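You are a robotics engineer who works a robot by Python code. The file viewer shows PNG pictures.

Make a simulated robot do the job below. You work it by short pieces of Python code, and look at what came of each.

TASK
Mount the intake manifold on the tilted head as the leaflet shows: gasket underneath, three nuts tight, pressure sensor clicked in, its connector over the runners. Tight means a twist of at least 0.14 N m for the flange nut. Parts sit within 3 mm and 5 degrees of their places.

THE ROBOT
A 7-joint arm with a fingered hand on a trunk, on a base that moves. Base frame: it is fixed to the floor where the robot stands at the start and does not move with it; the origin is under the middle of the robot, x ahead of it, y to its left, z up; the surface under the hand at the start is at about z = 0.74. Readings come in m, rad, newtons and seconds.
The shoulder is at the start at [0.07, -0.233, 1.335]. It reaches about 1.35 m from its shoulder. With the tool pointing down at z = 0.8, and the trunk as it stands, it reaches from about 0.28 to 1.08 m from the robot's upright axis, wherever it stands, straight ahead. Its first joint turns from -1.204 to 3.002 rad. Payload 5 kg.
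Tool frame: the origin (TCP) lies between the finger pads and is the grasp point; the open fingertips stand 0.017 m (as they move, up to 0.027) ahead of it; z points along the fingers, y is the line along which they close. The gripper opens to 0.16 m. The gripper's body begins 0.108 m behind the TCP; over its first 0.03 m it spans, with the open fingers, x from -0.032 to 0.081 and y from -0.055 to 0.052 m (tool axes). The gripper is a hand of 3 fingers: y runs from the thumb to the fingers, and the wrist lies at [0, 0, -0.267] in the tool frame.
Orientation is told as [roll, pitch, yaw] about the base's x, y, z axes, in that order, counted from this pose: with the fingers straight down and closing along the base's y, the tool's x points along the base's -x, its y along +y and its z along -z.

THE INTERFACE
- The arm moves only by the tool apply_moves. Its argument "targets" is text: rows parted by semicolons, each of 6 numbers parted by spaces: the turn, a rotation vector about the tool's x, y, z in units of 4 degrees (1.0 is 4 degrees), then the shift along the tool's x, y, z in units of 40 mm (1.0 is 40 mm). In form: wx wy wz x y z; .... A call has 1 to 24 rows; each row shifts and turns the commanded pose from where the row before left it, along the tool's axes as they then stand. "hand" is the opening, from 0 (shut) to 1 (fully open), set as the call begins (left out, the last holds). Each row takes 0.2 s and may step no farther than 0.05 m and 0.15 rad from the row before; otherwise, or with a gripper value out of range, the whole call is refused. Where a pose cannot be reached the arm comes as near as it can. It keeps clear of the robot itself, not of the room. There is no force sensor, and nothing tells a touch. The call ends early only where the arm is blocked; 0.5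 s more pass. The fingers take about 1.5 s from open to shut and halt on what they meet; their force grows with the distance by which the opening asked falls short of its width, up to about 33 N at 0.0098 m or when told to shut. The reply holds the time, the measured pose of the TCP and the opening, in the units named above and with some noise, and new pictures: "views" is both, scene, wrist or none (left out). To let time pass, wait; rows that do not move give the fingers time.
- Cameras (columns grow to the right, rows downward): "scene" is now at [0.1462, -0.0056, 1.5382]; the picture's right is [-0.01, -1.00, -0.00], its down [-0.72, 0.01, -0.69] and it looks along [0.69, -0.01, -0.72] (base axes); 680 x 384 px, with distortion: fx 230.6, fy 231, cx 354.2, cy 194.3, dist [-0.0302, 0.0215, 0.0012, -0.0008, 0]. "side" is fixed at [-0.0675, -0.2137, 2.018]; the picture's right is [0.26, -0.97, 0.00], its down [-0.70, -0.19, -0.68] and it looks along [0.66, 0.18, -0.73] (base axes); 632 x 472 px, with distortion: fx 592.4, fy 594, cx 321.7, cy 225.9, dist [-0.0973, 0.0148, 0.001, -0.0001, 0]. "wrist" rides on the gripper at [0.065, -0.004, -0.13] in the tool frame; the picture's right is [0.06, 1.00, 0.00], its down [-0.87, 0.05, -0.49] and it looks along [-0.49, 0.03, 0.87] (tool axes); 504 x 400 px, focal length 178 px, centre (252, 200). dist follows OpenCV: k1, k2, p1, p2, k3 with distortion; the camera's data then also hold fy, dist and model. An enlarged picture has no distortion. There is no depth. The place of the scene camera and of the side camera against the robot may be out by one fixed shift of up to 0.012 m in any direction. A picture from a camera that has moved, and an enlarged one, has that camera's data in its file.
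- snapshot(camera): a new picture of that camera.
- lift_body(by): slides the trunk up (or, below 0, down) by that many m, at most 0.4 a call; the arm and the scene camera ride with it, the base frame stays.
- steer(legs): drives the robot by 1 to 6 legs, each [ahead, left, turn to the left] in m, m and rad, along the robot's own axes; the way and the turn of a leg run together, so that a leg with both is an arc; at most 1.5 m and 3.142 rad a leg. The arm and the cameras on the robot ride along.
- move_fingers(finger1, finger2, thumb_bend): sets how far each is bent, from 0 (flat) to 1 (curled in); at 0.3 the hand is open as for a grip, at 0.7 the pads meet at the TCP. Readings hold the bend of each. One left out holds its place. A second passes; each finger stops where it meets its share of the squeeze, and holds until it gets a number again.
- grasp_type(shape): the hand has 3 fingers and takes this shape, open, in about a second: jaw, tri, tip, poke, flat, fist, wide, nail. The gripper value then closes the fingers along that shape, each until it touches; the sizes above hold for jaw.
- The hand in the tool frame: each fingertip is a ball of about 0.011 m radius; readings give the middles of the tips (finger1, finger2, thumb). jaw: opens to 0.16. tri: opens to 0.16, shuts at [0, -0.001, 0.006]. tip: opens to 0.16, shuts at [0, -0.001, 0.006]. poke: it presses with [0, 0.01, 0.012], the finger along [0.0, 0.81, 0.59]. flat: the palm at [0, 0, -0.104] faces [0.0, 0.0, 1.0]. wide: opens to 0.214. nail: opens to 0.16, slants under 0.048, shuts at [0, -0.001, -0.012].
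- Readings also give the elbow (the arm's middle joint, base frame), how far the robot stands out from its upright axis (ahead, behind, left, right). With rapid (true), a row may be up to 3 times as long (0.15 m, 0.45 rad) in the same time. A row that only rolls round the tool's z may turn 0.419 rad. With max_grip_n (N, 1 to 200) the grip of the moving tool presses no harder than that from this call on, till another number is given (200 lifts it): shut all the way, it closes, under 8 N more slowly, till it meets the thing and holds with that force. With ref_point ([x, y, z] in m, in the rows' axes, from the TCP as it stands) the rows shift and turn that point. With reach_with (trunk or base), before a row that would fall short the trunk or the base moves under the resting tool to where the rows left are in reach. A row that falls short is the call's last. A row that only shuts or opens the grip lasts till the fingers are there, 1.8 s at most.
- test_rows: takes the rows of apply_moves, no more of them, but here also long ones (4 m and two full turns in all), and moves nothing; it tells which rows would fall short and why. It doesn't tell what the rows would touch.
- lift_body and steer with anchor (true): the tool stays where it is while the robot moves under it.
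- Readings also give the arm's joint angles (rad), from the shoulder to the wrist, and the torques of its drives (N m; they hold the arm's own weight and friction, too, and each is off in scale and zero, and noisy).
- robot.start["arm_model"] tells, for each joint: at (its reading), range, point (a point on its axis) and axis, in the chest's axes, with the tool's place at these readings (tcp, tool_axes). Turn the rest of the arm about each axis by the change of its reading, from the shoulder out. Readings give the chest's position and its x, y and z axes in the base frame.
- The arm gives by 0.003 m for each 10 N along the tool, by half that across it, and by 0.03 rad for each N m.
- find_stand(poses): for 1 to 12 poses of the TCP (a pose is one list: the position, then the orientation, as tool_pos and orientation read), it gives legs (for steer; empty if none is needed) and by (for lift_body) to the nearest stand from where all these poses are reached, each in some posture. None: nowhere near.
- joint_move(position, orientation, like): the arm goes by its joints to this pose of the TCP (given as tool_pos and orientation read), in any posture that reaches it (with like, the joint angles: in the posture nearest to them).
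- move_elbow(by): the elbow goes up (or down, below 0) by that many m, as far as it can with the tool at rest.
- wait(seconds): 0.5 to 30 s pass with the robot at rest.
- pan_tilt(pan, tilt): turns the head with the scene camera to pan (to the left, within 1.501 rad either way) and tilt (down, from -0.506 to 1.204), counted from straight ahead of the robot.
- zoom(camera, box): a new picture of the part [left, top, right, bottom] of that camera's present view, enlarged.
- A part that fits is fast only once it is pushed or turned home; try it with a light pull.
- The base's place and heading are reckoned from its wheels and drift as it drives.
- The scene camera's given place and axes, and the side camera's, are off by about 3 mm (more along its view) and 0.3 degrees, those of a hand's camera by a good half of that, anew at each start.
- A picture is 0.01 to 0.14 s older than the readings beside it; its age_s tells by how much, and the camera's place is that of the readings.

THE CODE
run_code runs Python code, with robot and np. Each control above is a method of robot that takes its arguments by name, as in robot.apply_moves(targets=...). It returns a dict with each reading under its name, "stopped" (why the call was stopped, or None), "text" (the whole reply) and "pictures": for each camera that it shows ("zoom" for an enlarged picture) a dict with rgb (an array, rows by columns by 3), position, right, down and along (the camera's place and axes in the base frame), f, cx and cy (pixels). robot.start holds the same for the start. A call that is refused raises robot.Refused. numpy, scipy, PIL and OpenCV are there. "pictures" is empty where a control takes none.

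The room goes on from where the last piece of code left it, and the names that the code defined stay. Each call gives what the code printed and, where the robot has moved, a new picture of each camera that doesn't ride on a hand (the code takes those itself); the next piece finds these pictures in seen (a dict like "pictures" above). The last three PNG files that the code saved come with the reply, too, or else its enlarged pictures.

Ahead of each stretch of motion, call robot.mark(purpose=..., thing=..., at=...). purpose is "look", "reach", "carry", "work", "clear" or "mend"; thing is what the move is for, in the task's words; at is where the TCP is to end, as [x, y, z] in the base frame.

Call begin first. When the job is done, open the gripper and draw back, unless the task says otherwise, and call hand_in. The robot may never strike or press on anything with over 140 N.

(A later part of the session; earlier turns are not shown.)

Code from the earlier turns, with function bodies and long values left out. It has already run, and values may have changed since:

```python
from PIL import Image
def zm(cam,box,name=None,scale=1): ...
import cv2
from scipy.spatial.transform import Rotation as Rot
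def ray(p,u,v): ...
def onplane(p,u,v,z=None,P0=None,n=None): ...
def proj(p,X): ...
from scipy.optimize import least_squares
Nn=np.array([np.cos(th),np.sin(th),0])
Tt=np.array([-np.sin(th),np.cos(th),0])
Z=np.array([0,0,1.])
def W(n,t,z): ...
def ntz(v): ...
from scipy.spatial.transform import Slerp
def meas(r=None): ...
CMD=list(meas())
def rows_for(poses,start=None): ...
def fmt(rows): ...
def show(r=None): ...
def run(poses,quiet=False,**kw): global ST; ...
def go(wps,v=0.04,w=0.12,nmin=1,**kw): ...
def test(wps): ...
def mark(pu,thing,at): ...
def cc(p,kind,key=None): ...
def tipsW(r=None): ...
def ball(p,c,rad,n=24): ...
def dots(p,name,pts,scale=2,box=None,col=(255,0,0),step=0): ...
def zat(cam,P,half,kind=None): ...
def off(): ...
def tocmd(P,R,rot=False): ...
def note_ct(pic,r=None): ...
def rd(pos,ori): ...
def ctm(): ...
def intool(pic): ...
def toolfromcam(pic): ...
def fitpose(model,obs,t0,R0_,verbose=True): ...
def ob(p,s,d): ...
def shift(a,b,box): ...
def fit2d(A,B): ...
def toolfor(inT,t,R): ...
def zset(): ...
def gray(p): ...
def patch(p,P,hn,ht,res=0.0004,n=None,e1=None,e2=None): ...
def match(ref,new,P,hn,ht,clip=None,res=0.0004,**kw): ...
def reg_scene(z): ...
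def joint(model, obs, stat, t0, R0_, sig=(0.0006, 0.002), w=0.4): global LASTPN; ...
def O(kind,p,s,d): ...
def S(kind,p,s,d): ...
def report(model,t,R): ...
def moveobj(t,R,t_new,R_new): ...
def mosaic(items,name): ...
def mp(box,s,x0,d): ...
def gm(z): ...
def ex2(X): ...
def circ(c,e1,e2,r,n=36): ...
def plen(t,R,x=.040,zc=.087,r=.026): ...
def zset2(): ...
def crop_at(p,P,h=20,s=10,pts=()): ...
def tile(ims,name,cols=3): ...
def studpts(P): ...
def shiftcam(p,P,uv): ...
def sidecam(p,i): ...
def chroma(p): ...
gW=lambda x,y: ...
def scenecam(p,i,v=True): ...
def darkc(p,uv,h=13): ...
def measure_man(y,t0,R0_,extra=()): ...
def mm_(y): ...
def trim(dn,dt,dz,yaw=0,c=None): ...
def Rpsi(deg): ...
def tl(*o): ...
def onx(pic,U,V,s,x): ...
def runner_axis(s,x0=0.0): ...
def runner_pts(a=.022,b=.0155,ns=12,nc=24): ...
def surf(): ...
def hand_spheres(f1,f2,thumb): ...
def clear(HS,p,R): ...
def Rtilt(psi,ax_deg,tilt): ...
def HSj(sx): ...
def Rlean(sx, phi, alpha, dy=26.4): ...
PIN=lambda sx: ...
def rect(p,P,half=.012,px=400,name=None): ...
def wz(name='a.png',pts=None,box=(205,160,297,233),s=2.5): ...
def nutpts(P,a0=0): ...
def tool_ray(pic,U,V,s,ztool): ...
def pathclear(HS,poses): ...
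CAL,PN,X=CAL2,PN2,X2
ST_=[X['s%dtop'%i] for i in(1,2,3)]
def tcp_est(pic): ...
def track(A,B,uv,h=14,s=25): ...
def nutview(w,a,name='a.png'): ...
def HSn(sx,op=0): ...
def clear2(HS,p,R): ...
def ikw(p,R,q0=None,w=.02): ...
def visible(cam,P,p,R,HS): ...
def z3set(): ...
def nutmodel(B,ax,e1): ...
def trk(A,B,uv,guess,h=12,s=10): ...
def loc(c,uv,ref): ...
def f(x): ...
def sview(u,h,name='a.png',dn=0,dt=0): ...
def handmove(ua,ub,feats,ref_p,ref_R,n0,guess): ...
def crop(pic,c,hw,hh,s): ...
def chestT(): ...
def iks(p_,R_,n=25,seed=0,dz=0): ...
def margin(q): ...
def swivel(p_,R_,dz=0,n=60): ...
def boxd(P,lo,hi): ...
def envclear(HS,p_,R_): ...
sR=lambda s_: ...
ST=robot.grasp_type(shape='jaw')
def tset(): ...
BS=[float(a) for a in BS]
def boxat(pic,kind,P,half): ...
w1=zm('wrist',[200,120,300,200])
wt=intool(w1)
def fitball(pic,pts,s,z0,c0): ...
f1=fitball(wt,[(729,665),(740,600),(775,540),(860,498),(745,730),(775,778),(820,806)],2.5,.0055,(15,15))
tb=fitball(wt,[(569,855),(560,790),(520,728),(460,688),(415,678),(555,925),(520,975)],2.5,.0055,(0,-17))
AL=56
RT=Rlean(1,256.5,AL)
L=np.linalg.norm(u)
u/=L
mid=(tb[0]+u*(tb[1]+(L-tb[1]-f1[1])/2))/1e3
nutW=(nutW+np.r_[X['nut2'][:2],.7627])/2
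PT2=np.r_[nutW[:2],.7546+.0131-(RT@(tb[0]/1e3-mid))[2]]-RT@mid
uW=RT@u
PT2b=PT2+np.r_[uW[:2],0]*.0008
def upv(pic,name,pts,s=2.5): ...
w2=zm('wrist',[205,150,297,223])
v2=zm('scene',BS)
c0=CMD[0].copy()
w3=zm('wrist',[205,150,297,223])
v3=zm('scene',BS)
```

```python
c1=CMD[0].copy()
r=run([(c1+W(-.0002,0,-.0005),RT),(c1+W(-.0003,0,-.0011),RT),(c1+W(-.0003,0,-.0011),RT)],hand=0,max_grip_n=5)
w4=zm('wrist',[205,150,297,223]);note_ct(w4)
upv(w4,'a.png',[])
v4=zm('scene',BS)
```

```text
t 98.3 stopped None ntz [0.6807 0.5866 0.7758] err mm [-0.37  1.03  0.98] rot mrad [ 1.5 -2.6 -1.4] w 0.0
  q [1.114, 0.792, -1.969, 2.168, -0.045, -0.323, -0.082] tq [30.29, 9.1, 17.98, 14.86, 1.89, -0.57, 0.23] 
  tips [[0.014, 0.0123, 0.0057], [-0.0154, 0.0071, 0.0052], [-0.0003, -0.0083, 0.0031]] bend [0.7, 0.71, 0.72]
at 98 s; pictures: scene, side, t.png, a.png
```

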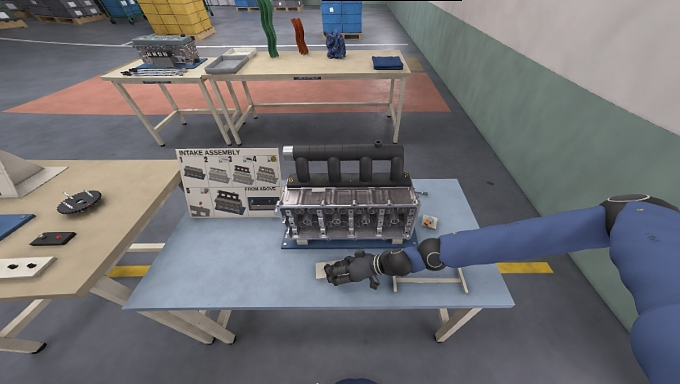

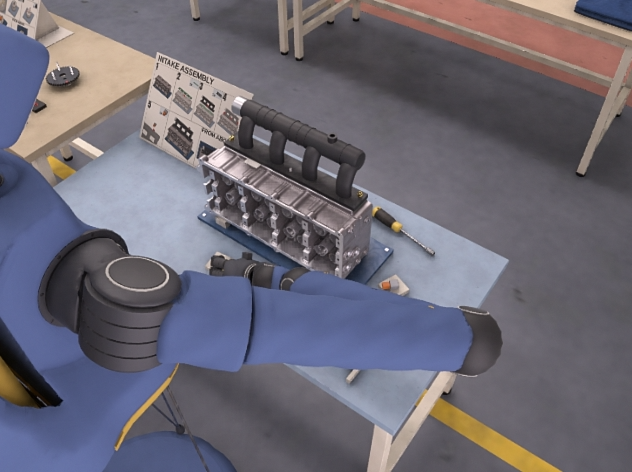

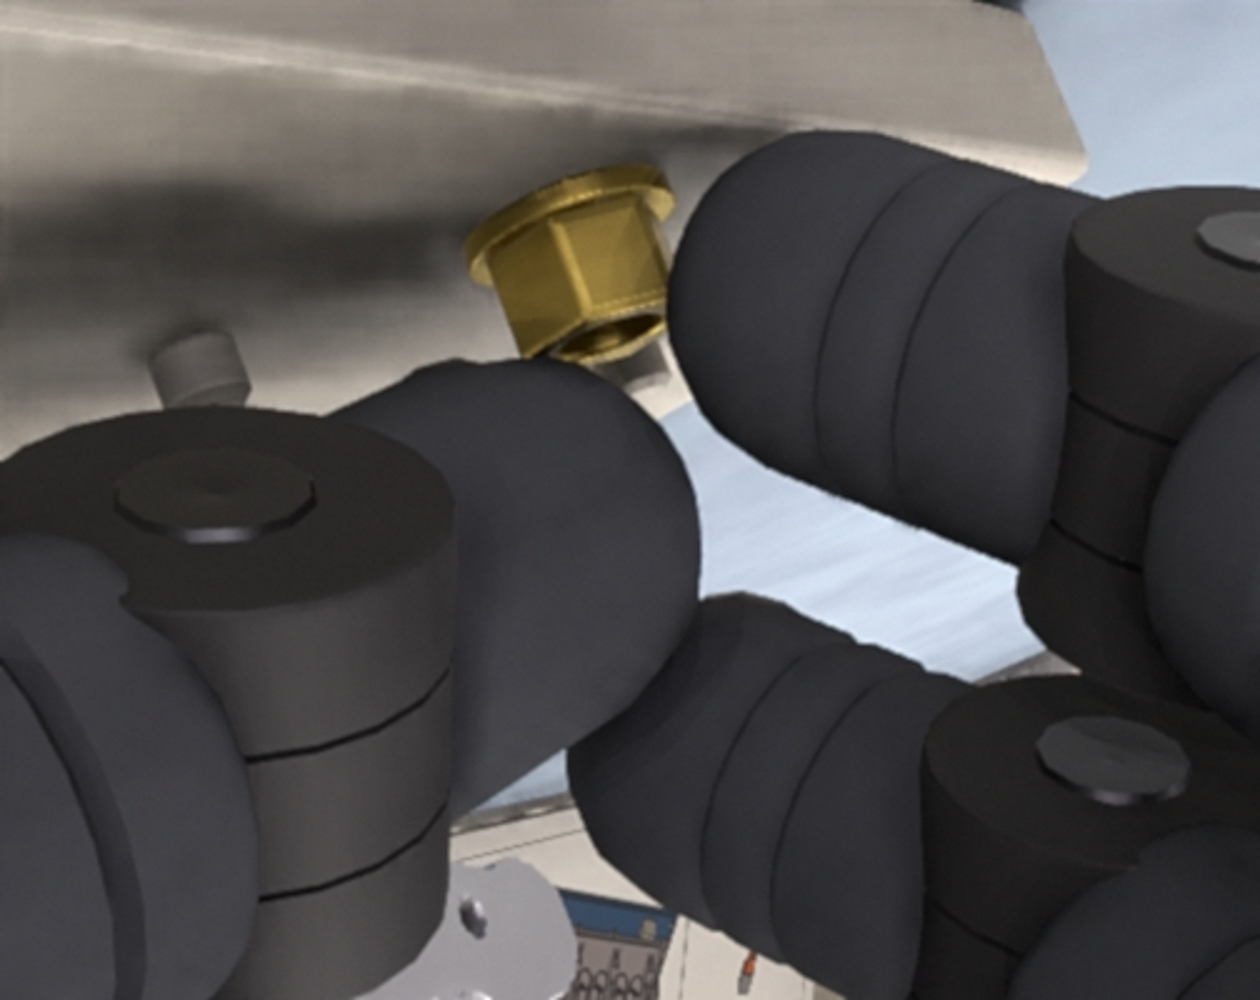

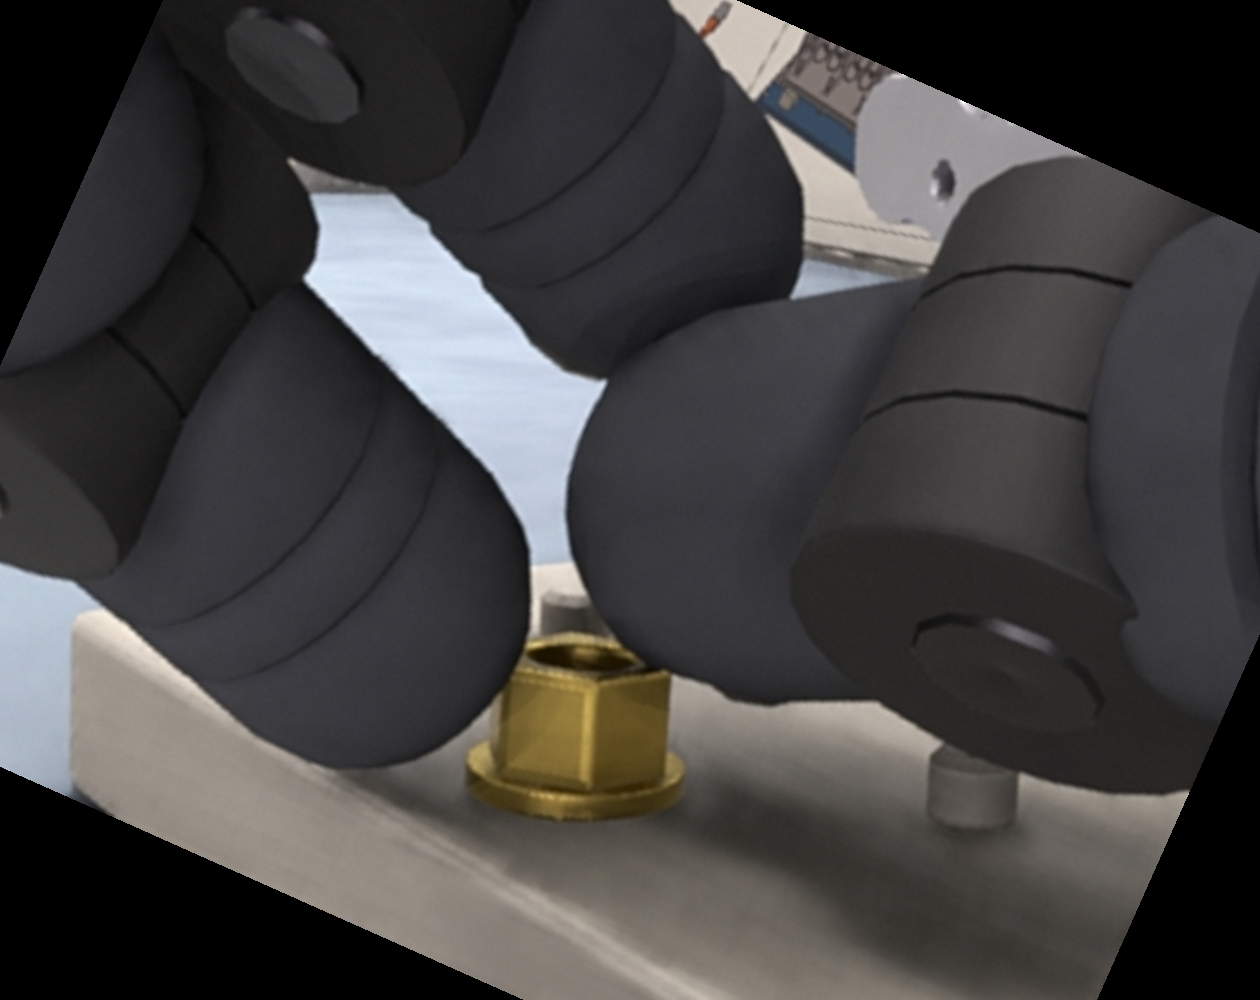

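```python
RT2=Rlean(1,257,63,dy=29)
TH=np.array([-.001,-.0168,.0055])
thW=c1+RT@TH+np.r_[uW[:2],0]*.0024+Z*.0005
PT3=thW-RT2@TH
print(envclear(HSj(1),PT3,RT2),'camera',ntz(PT3+RT2@np.array([.068,-.004,-.133])))
for al in(56,58,60):
    R_=Rlean(1,190,al,dy=29);p_=ST_[1]+Z*.008-R_@np.array([.007,-.004,.005])
    HSx=hand_spheres([(9,5),(30,-12),(50,-53),(42,-105)],[(11,6),(32.5,-11),(51,-52),(42,-105)],[(17,5.5),(31,-18),(54,-54),(42,-105)])
    print(al,[round(clear2(HSx,ST_[1]+Z*.008-Rlean(1,ph,al,dy=29)@np.array([.007,-.004,.005]),Rlean(1,ph,al,dy=29))[0]*1e3,1) for ph in(184,187,190,193,196)],np.round(ikw(p_,R_,[1.87,.33,-2.1,2.25,-1.2,-.93,2.25])[0],2))
b=robot.snapshot(camera='scene')['pictures']['scene']
for uv in[(393,268),(395,290),(462,268)]: print(ntz(onplane(cc(b,'scene'),*uv,z=.757)))
```

```text
[240.4  37.4   0.8] camera [0.6185 0.448  0.7807]
56 [np.float64(3.2), np.float64(3.9), np.float64(4.7), np.float64(5.5), np.float64(3.9)] [ 1.88  0.29 -2.12  2.26 -1.25 -1.01  2.31]
58 [np.float64(4.1), np.float64(4.9), np.float64(5.7), np.float64(5.9), np.float64(4.0)] [ 1.88  0.27 -2.14  2.27 -1.28 -1.05  2.36]
60 [np.float64(5.0), np.float64(5.9), np.float64(6.8), np.float64(6.0), np.float64(4.2)] [ 1.87  0.25 -2.16  2.27 -1.33 -1.1   2.43]
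[0.695 0.365 0.757]
[0.616  0.3677 0.757 ]
[0.6916 0.1152 0.757 ]
at 98 s; pictures: none, as the robot has not moved
```

```python
mark('mend','last flange nut on the tray',PT3)
s2=Slerp([0,1],Rot.from_matrix([RT,RT2]));th0=c1+RT@TH
def thp(s_,dz): 
    R_=s2(s_).as_matrix();return (th0+(thW-th0)*s_+Z*dz-R_@TH,R_)
r=run([thp(0,.0015),thp(.15,.0025),thp(.5,.0025),thp(.85,.0018),thp(1,.0008),thp(1,0)],hand=.06)
w5=zm('wrist',[205,150,297,223]);note_ct(w5)
def upv(pic,name,pts,s=2.5):
    a=proj(cc(pic,'wrist'),pic['position']+np.array(pic['along'])*.15+Z*.01)-proj(cc(pic,'wrist'),pic['position']+np.array(pic['along'])*.15)
    ang=np.degrees(np.arctan2(a[0],-a[1]));dots(cc(pic,'wrist'),name,pts,s);Image.open(name).rotate(ang,Image.BICUBIC).save(name)
upv(w5,'a.png',[])
v5=zm('scene',BS);dots(cc(v5,'scene'),'c.png',nutpts(X['nut2'])+sum([ball(v5,c,rr,32) for c,rr in zip(np.array(ST['fingertips'])@toolfromcam(w5)[1].T+toolfromcam(w5)[0],(.0104,.0104,.0116))],[]),2)
print(ntz(toolfromcam(w5)[0]),ntz(PT3))
```

```text
t 100.0 stopped None ntz [0.6784 0.5856 0.7768] err mm [-0.05  0.84  1.03] rot mrad [-0.5 -1.3 -0.3] w 0.0099
  q [1.054, 0.819, -1.972, 2.138, 0.08, -0.204, -0.216] tq [28.6, 11.3, 16.53, 15.61, 2.09, 0.07, 0.66] 
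  tips [[0.0144, 0.0143, 0.0059], [-0.0156, 0.015, 0.007], [0.0, -0.0158, 0.005]] bend [0.68, 0.68, 0.68]
[0.6798 0.5844 0.7769] [0.6785 0.5848 0.7758]
at 100 s; pictures: scene, side, a.png, c.png
```

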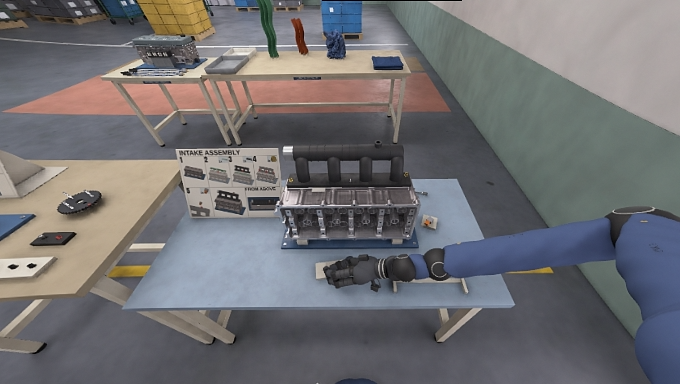

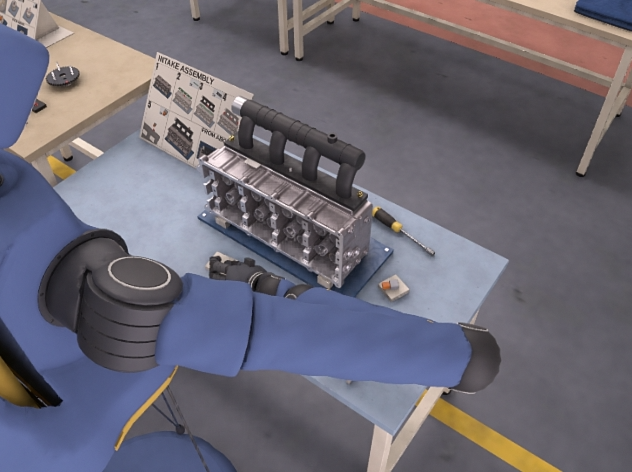

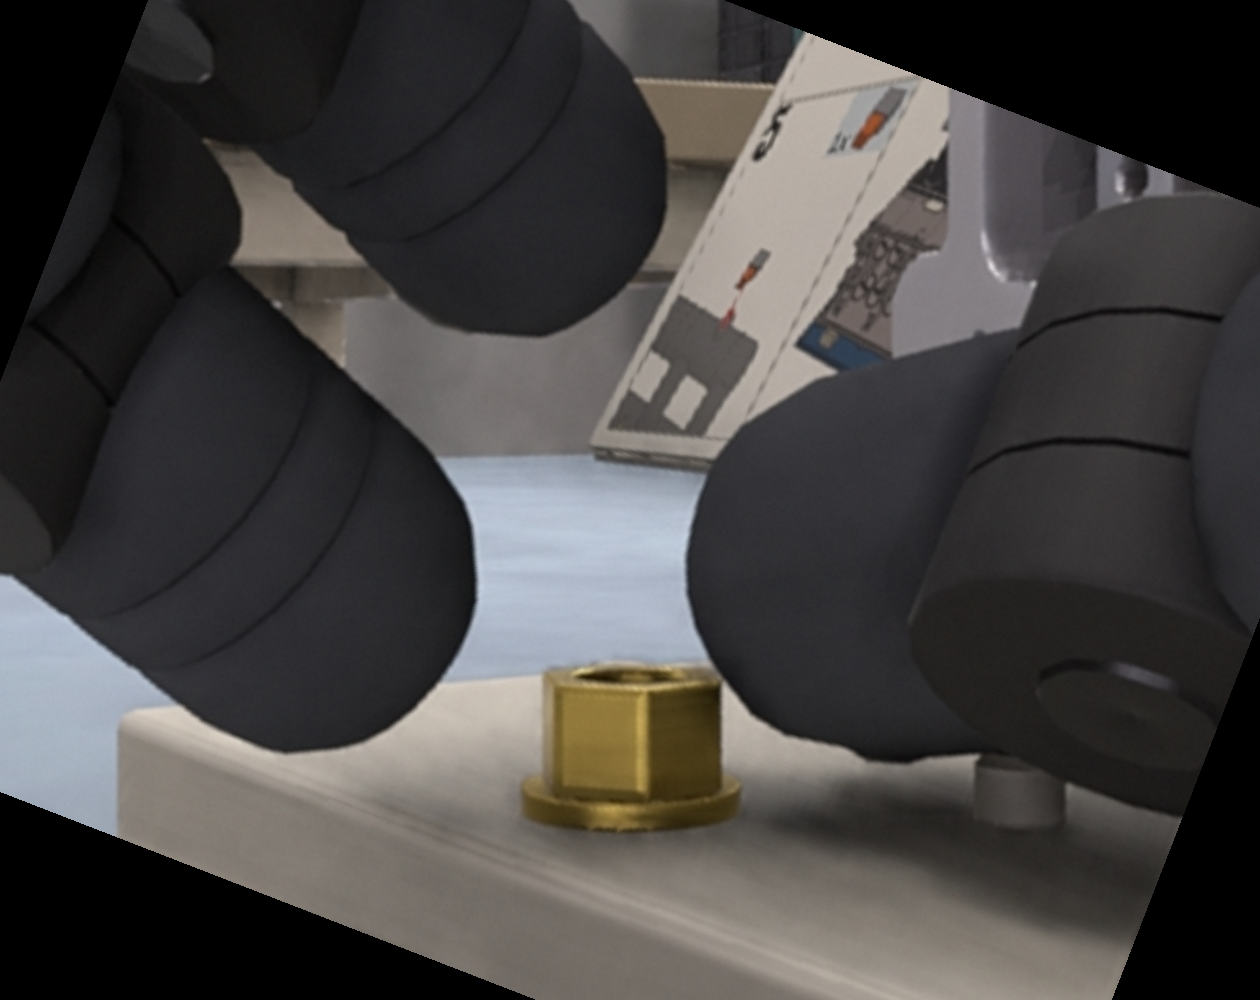

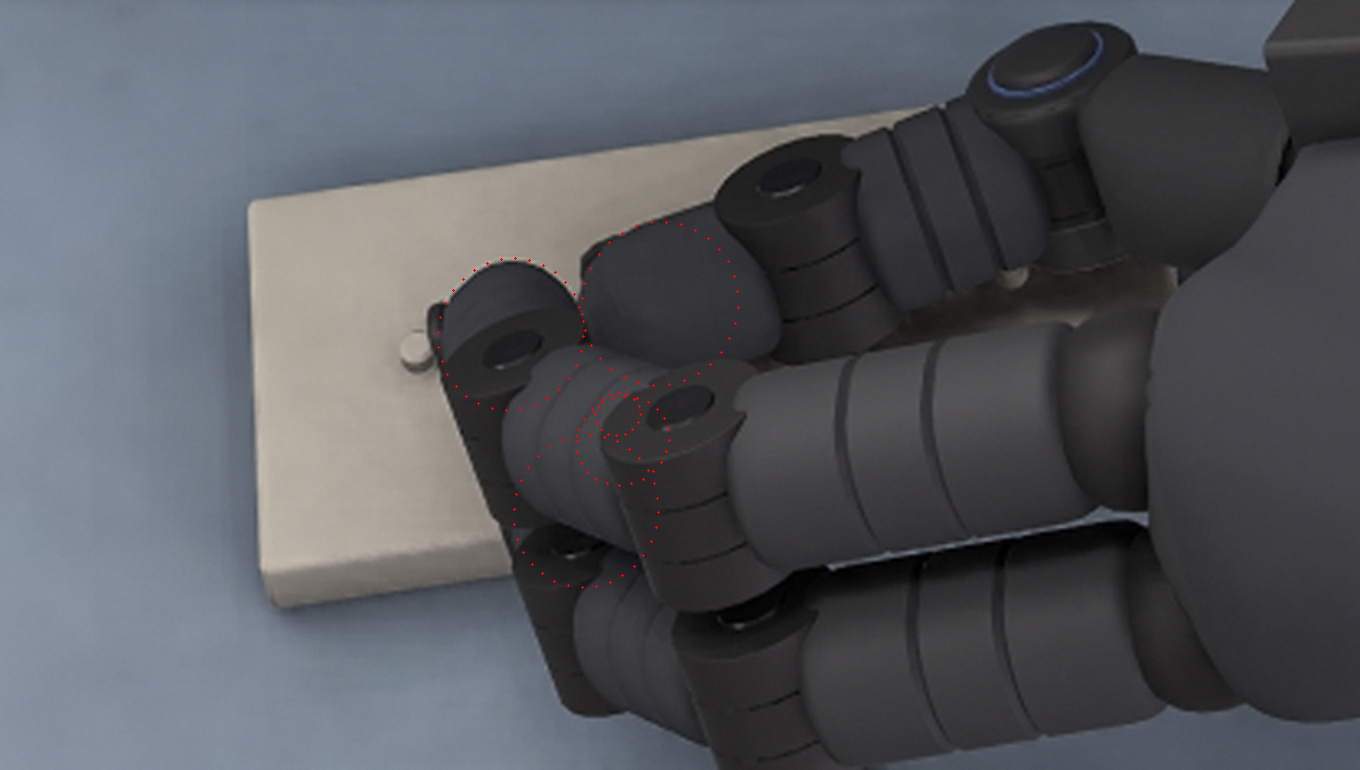

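```python
ST=robot.move_fingers(finger1=.76,finger2=.70);show()
w6=zm('wrist',[205,150,297,223]);note_ct(w6)
upv(w6,'a.png',[])
```

```text
t 101.3 stopped None ntz [0.6783 0.5857 0.777 ] err mm [-0.18  0.9   1.23] rot mrad [ 1.1 -0.4  0.1] w 0.0122
  q [1.054, 0.819, -1.972, 2.138, 0.08, -0.204, -0.216] tq [29.86, 12.26, 17.61, 15.2, 1.73, -0.09, 0.47] 
  tips [[0.0149, 0.006, 0.0017], [-0.0151, 0.0112, 0.0058], [0.0, -0.0158, 0.005]] bend [0.73, 0.7, 0.68]
at 101 s; pictures: scene, side, a.png
```

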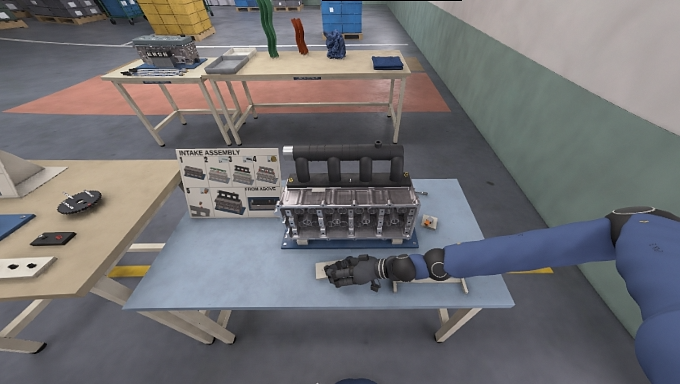

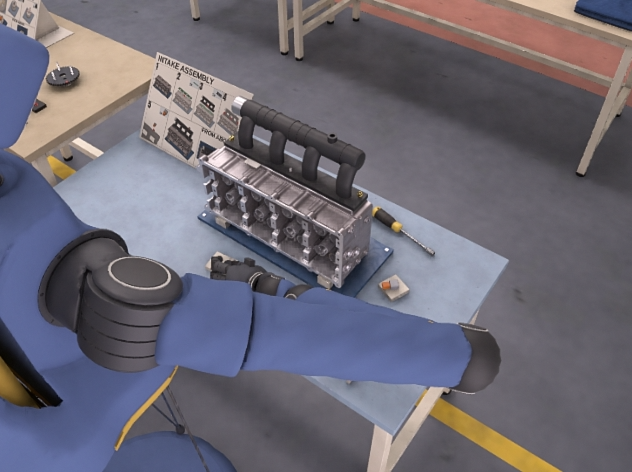

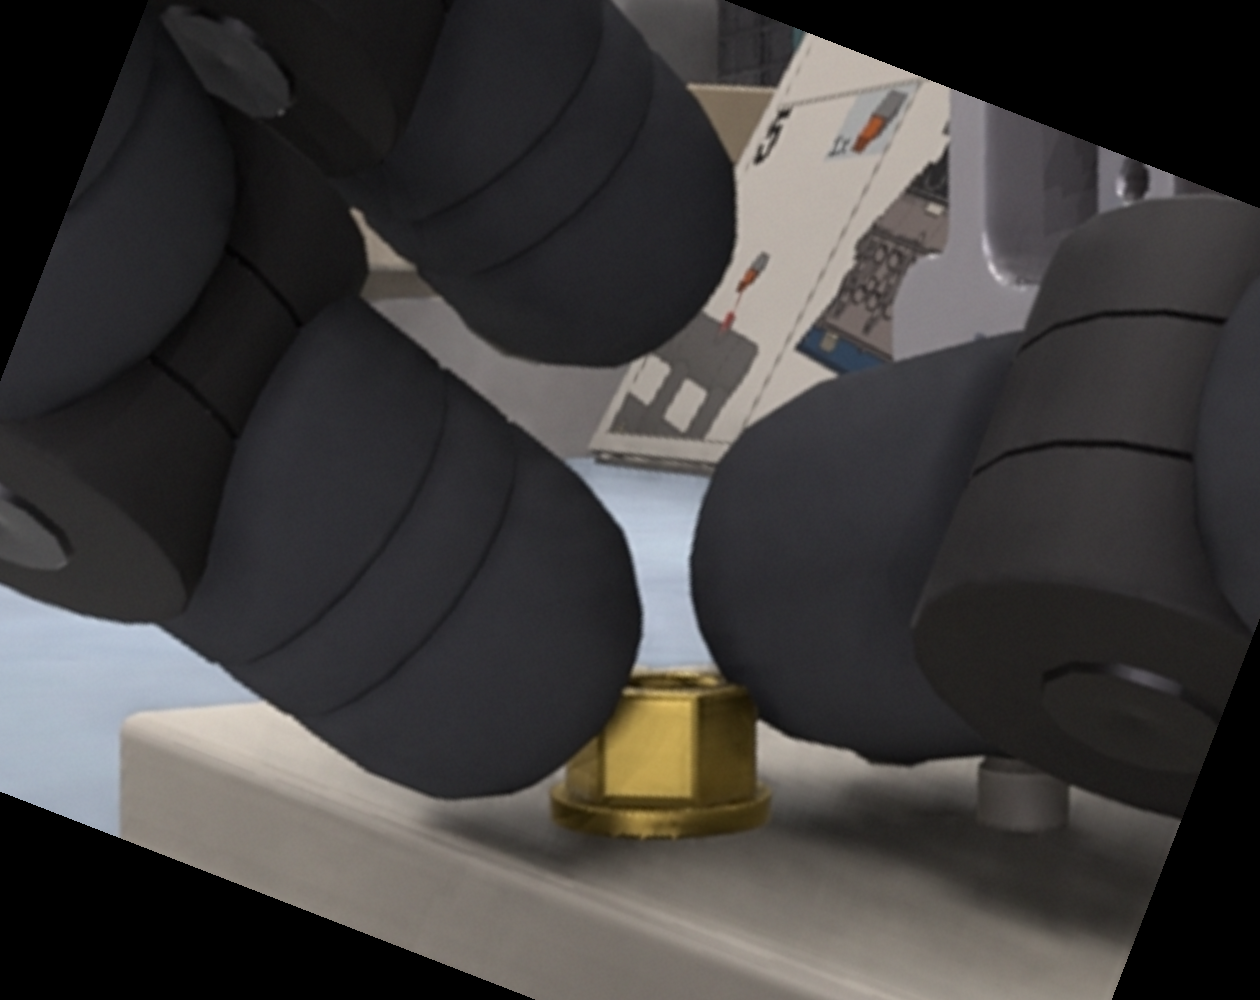

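```python
def goldmask(pic):
    a=pic['rgb'].astype(float);return np.clip(((a[...,0]+a[...,1])/2-a[...,2])/(a.sum(2)/3+20),0,2)
def flangew(pic):
    g=cv2.GaussianBlur(goldmask(pic),(0,0),.6);g=cv2.resize(g,None,fx=4,fy=4,interpolation=cv2.INTER_CUBIC)
    m=(g>.42).astype(np.uint8);n_,lab,st_,_=cv2.connectedComponentsWithStats(m);l=1+np.argmax(st_[1:,4]);yy,xx=np.nonzero(lab==l)
    c=cc(pic,'wrist');uv=(np.c_[xx,yy]+.5)/4-.5
    d=np.array(c['along'])+np.outer((uv[:,0]-c['cx'])/c['f'],c['right'])+np.outer((uv[:,1]-c['cy'])/c['f'],c['down']);d/=np.linalg.norm(d,axis=1)[:,None]
    az=np.arctan2(d@Tt,d@Nn);el=np.arcsin(d[:,2]);i,j=az.argmin(),az.argmax()
    return (az[j]-az[i]),(az[j]+az[i])/2,(el[i]+el[j])/2,c['position']
for nm,pic in[('w1',w1),('w2',w2),('w3',w3),('w4',w4),('w5',w5),('w6',w6)]:
    wa,az,el,o=flangew(pic);dh=np.linalg.norm((nutW-o)[:2]);print(nm,'dia if at nutW',round(2*dh*np.sin(wa/2)*1e3,3),'horiz dist',round(dh*1e3,1),'for 13mm',round(6.5/np.sin(wa/2),1),'az',round(np.degrees(az),2))
pc,Rc=toolfromcam(w6);pa=(pc+meas()[0])/2
T_=np.array(ST['fingertips'])@Rc.T+pa;print(ntz(T_[0]),ntz(T_[2]))
wa,az,el,o=flangew(w6);o=o+pa-pc
for D in(.0128,.013,.0132):
    P_=o+W(np.cos(az),np.sin(az),0)*D/2/np.sin(wa/2);e=(T_[0]-T_[2])[:2];e/=np.linalg.norm(e);rel=(P_-T_[2])[:2]
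    print(D,ntz(P_),'along',rel@e*1e3,'ahead of the line',np.cross(rel,e)*1e3)
```

```text
w1 dia if at nutW 12.652 horiz dist 157.7 for 13mm 162.0 az 72.26
w2 dia if at nutW 12.658 horiz dist 143.1 for 13mm 147.0 az 64.93
w3 dia if at nutW 12.523 horiz dist 141.2 for 13mm 146.5 az 65.83
w4 dia if at nutW 12.612 horiz dist 142.6 for 13mm 147.0 az 66.12
w5 dia if at nutW 12.571 horiz dist 146.8 for 13mm 151.8 az 66.48
w6 dia if at nutW 12.643 horiz dist 146.8 for 13mm 150.9 az 65.79
[0.6663 0.5847 0.7669] [0.6928 0.5831 0.7683]
0.0128 [0.6814 0.5887 0.7827] along 11.734187734349566 ahead of the line 4.900797249138903
0.013 [0.6824 0.5908 0.7827] along 10.914736726358216 ahead of the line 7.073413659212887
0.0132 [0.6833 0.593  0.7827] along 10.095285718366846 ahead of the line 9.246030069286817
at 101 s; pictures: none, as the robot has not moved
```

```python
c2=CMD[0].copy()
r=run([(c2+W(-.0015,0,0),RT2),(c2+W(-.004,0,0),RT2),(c2+W(-.0055,0,0),RT2)])
ST=robot.move_fingers(finger1=.675);show()
w7=zm('wrist',[205,150,297,223]);note_ct(w7)
upv(w7,'a.png',[])
def nutrel(pic,D=.01261):
    pc,Rc=toolfromcam(pic);wa,az,el,o=flangew(pic)
    P_=o+W(np.cos(az),np.sin(az),np.tan(el))*D/2/np.sin(wa/2)
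    return P_,Rc.T@(P_-pc)
P7,N7=nutrel(w7);print(ntz(P7),N7*1e3)
v7=zm('scene',BS);dots(cc(v7,'scene'),'c.png',circ(P7,Nn,Tt,.0063)+sum([ball(v7,c,rr,32) for c,rr in zip(np.array(ST['fingertips'])@toolfromcam(w7)[1].T+toolfromcam(w7)[0],(.0104,.0104,.0116))],[]),2)
print(ntz(toolfromcam(w7)[0]))
```

```text
t 102.4 stopped None ntz [0.6736 0.5853 0.7776] err mm [0.65 0.53 1.83] rot mrad [ 1.1 -0.4  0.1] w 0.011
  q [1.049, 0.822, -1.972, 2.145, 0.084, -0.209, -0.223] tq [28.49, 11.94, 17.63, 15.3, 1.82, 0.21, 0.55] 
  tips [[0.0154, 0.003, -0.0004], [-0.0148, 0.0095, 0.0062], [-0.0003, -0.0183, 0.0052]] bend [0.74, 0.7, 0.68]
t 103.7 stopped None ntz [0.6732 0.5844 0.7754] err mm [ 0.25 -0.37 -0.37] rot mrad [-0.4 -0.1 -0.5] w 0.0201
  q [1.049, 0.822, -1.974, 2.145, 0.082, -0.209, -0.222] tq [30.18, 10.77, 17.46, 17.42, 2.66, 0.32, 0.46] 
  tips [[0.0155, 0.0154, 0.004], [-0.0148, 0.0095, 0.0062], [-0.0001, -0.0173, 0.0052]] bend [0.69, 0.7, 0.68]
[0.6734 0.5863 0.7554] [15.4991 -7.7966 12.0994]
[0.6729 0.5834 0.7764]
at 104 s; pictures: scene, side, a.png, c.png
```

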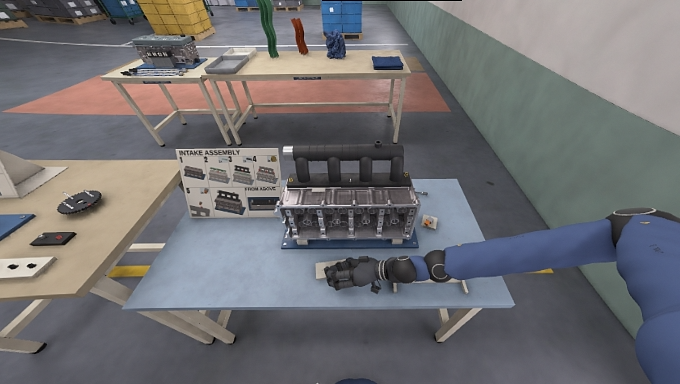

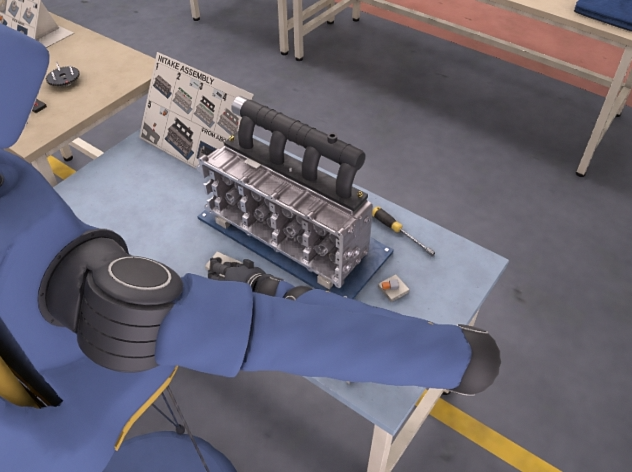

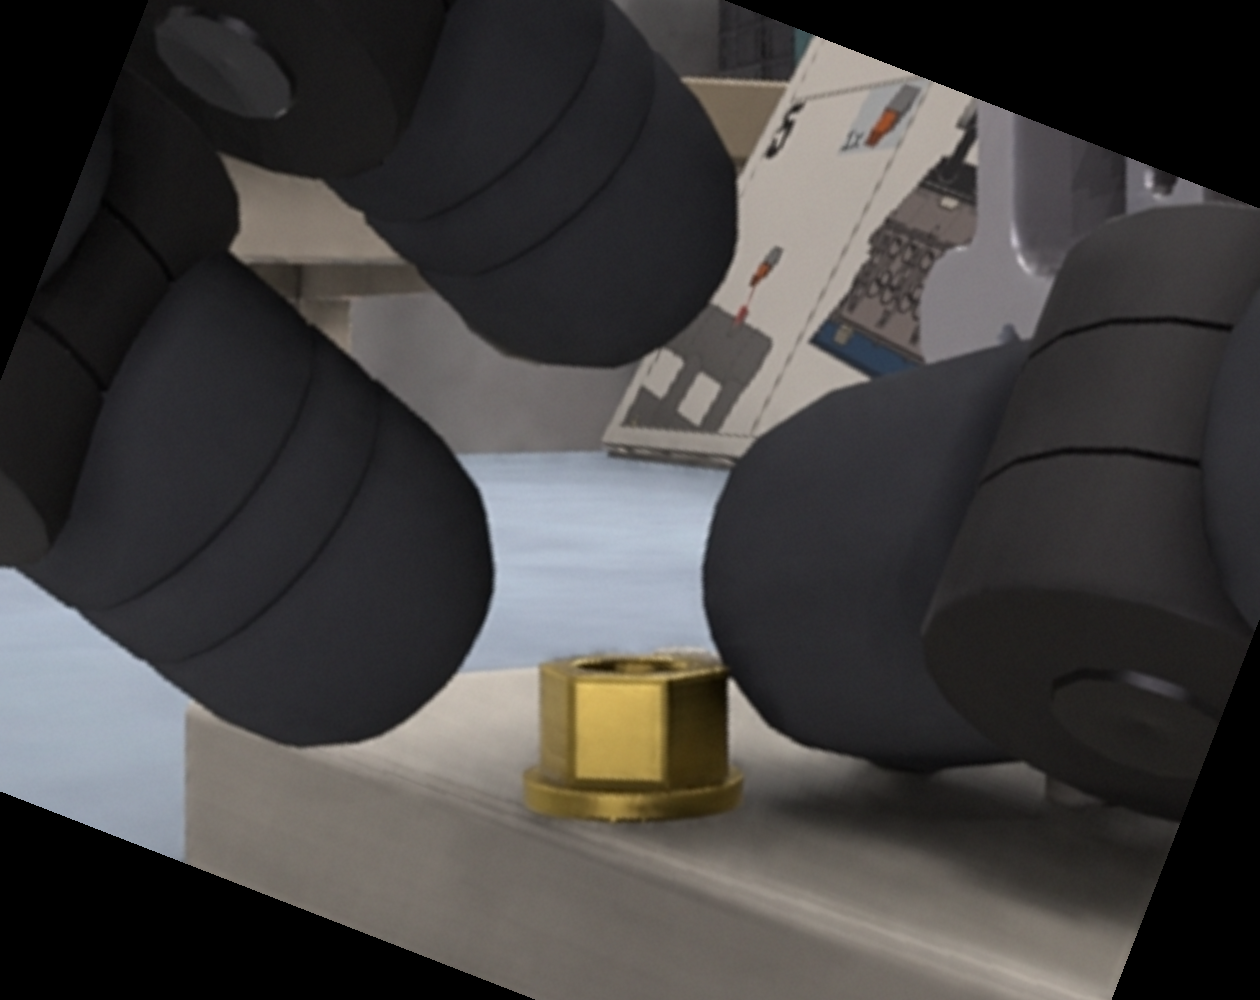

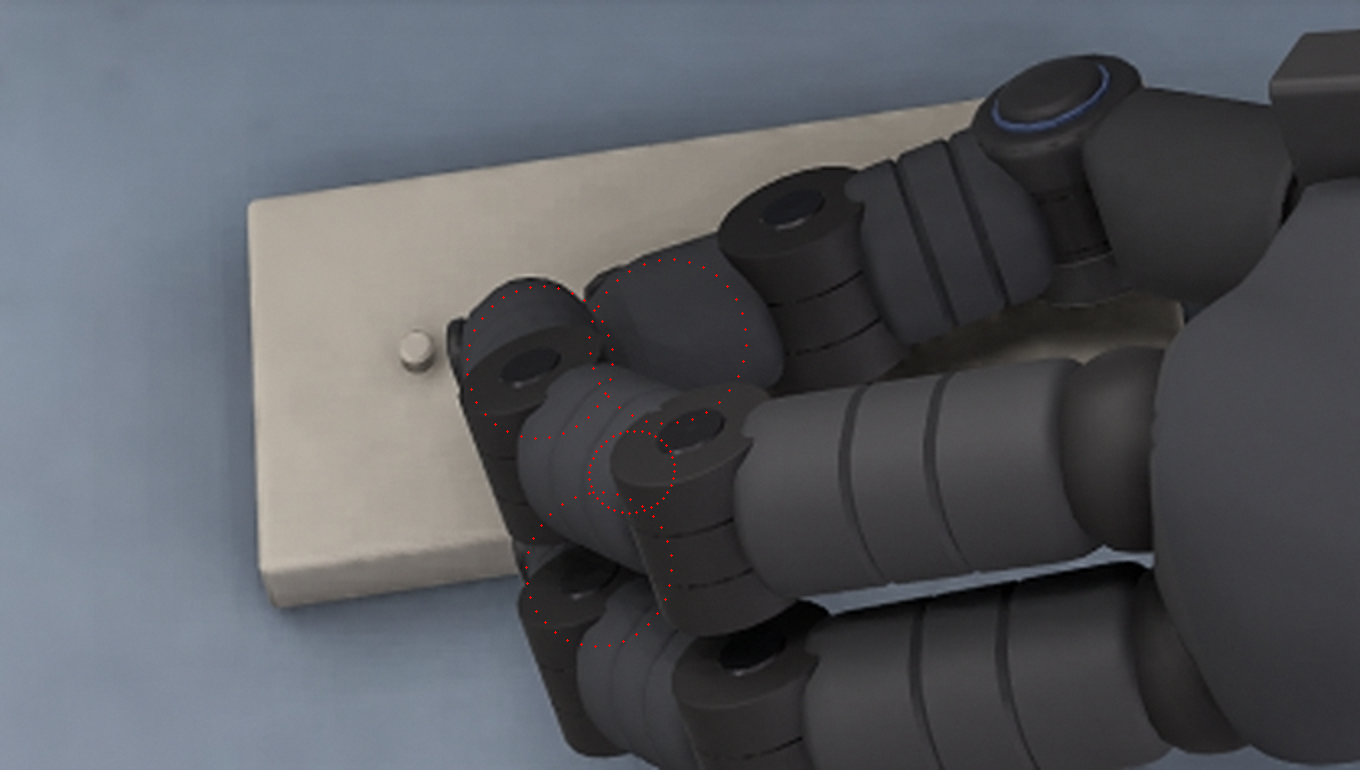

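```python
def pinchrel(Nf,thb,fin,Rw=None):
    Rw=CMD[1] if Rw is None else Rw
    a,b_,n_=Rw@np.array(thb),Rw@np.array(fin),Rw@Nf
    e=(b_-a)[:2];L=np.linalg.norm(e);e/=L;rel=(n_-a)[:2]
    print('line len %.1f heading %.1f | nut along %.1f ahead %.1f | heights over nut top: thumb %.1f finger %.1f'%(L*1e3,np.degrees(np.arctan2(np.r_[e,0]@Tt,np.r_[e,0]@Nn)),rel@e*1e3,(rel[0]*e[1]-rel[1]*e[0])*1e3,(a[2]-n_[2])*1e3-7.4,(b_[2]-n_[2])*1e3-7.4))
for D in(.01255,.01261,.01267):
    pinchrel(nutrel(w7,D)[1],[-.0006,-.0173,.0052],[.0148,.0072,.0028])
pinchrel(nutrel(w6)[1],[-.0006,-.0160,.0052],[.0148,.006,.0017])
pinchrel(nutrel(w4)[1],[-.0006,-.0083,.0031],[.0146,.0120,.0057],RT)
print(ntz(RT2[:,0]),ntz(RT2[:,1]),ntz(RT2[:,2]))
```

```text
line len 29.0 heading 173.4 | nut along 15.8 ahead 2.7 | heights over nut top: thumb 4.5 finger 3.4
line len 29.0 heading 173.4 | nut along 15.6 ahead 3.4 | heights over nut top: thumb 4.6 finger 3.5
line len 29.0 heading 173.4 | nut along 15.4 ahead 4.1 | heights over nut top: thumb 4.7 finger 3.6
line len 27.0 heading 177.1 | nut along 13.0 ahead 2.6 | heights over nut top: thumb 6.0 finger 4.4
line len 25.2 heading 165.7 | nut along 11.1 ahead -0.0 | heights over nut top: thumb 8.6 finger 4.5
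[-0.5384 -0.2896 -0.7914] [-0.8185  0.403   0.4093] [ 0.2004  0.8682 -0.454 ]
at 104 s; pictures: none, as the robot has not moved
```

```python
c3=CMD[0].copy()
r=run([(c3+W(.0006,.0008,0),RT2),(c3+W(.0008,.0027,-.0003),RT2)])
w8=zm('wrist',[205,150,297,223]);note_ct(w8)
upv(w8,'a.png',[])
P8,N8=nutrel(w8);print(ntz(P8),N8*1e3,ntz(toolfromcam(w8)[0]))
pinchrel(N8,[-.0006,-.0173,.0052],[.0148,.0072,.0028])
v8=zm('scene',BS);print((trk(v7,v8,(398,105),(-9,0),14,10)[0]-np.array([398,105])),[proj(cc(v7,'scene'),P8+Z*.03+a*.001)-proj(cc(v7,'scene'),P8+Z*.03) for a in(Nn,Tt,Z)])
```

```text
t 104.4 stopped None ntz [0.6738 0.5881 0.7772] err mm [0.   0.56 1.73] rot mrad [-0.4 -0.1 -0.5] w 0.0211
  q [1.047, 0.817, -1.97, 2.142, 0.08, -0.215, -0.218] tq [30.41, 11.32, 19.22, 17.3, 2.65, 0.29, 0.42] 
  tips [[0.015, 0.0161, 0.0042], [-0.0148, 0.0095, 0.0062], [-0.0001, -0.0173, 0.0052]] bend [0.68, 0.7, 0.68]
[0.6737 0.5885 0.7549] [16.812  -8.3535 10.1105] [0.6739 0.588  0.7763]
line len 29.0 heading 173.4 | nut along 15.9 ahead 1.0 | heights over nut top: thumb 4.9 finger 3.9
[-11.4094  -2.2054] [array([ 0.2326, -3.2884]), array([-3.4627,  0.0305]), array([-0.2893, -1.5759])]
at 104 s; pictures: scene, side, a.png
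```

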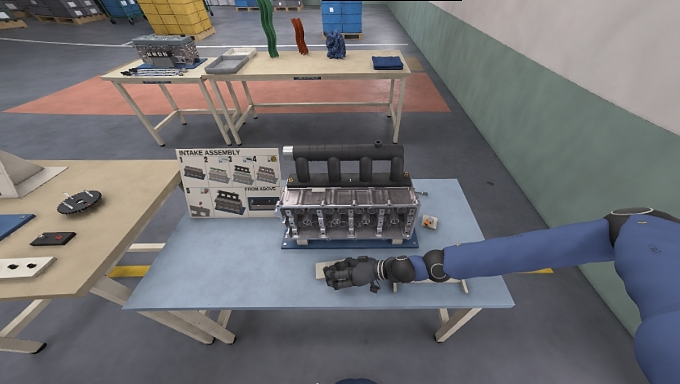

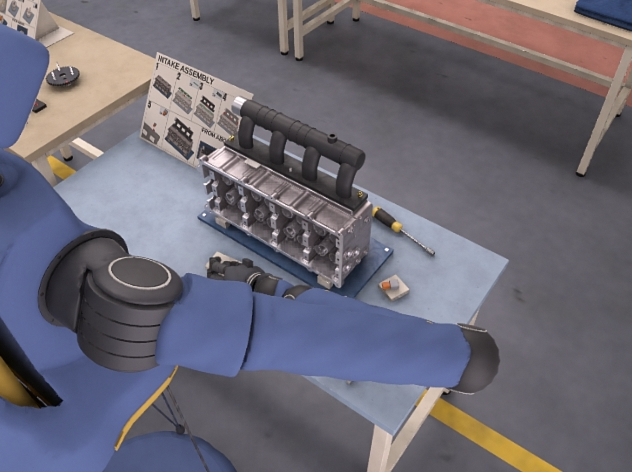

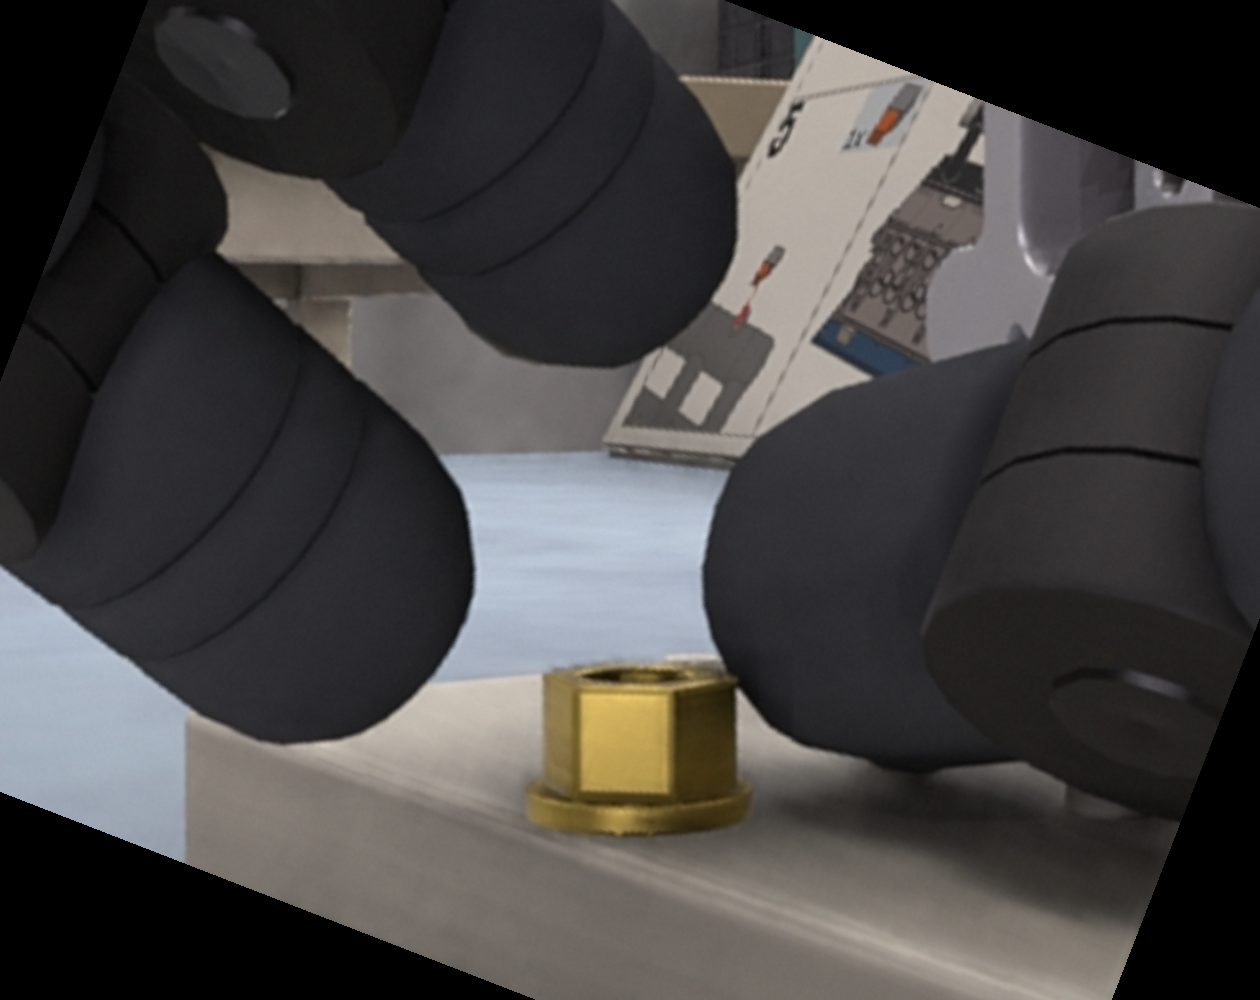

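```python
r=run([(CMD[0]+W(0,.0003,-.001),RT2)])
w9=zm('wrist',[205,150,297,223]);upv(w9,'a.png',[]);pinchrel(nutrel(w9)[1],[-.0006,-.0173,.0052],[.0148,.0072,.0028])
ST=robot.move_fingers(finger1=.75);show()
w10=zm('wrist',[205,150,297,223]);note_ct(w10)
upv(w10,'b.png',[])
pinchrel(nutrel(w10)[1],ST['fingertips'][2],ST['fingertips'][0])
```

```text
t 105.1 stopped None ntz [0.6742 0.5891 0.7768] err mm [0.38 1.26 2.33] rot mrad [-0.4 -0.1 -0.5] w 0.0211
  q [1.047, 0.813, -1.97, 2.142, 0.08, -0.216, -0.218] tq [31.18, 11.17, 18.86, 17.15, 2.96, 0.64, 0.41] 
  tips [[0.015, 0.0161, 0.0042], [-0.0148, 0.0095, 0.0062], [-0.0001, -0.0173, 0.0052]] bend [0.68, 0.7, 0.68]
line len 29.0 heading 173.4 | nut along 15.8 ahead -0.8 | heights over nut top: thumb 4.8 finger 3.7
t 106.4 stopped None ntz [0.674  0.5891 0.777 ] err mm [0.25 1.31 2.53] rot mrad [0.7 1.6 1.9] w 0.0123
  q [1.047, 0.815, -1.97, 2.143, 0.08, -0.216, -0.218] tq [31.42, 10.69, 18.16, 17.08, 2.67, 0.1, 0.37] 
  tips [[0.015, 0.0051, 0.0016], [-0.0148, 0.0095, 0.0062], [-0.0007, -0.0177, 0.0054]] bend [0.73, 0.7, 0.68]
line len 27.9 heading 177.2 | nut along 13.6 ahead -2.6 | heights over nut top: thumb 5.0 finger 3.7
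at 106 s; pictures: scene, side, a.png, b.png
```

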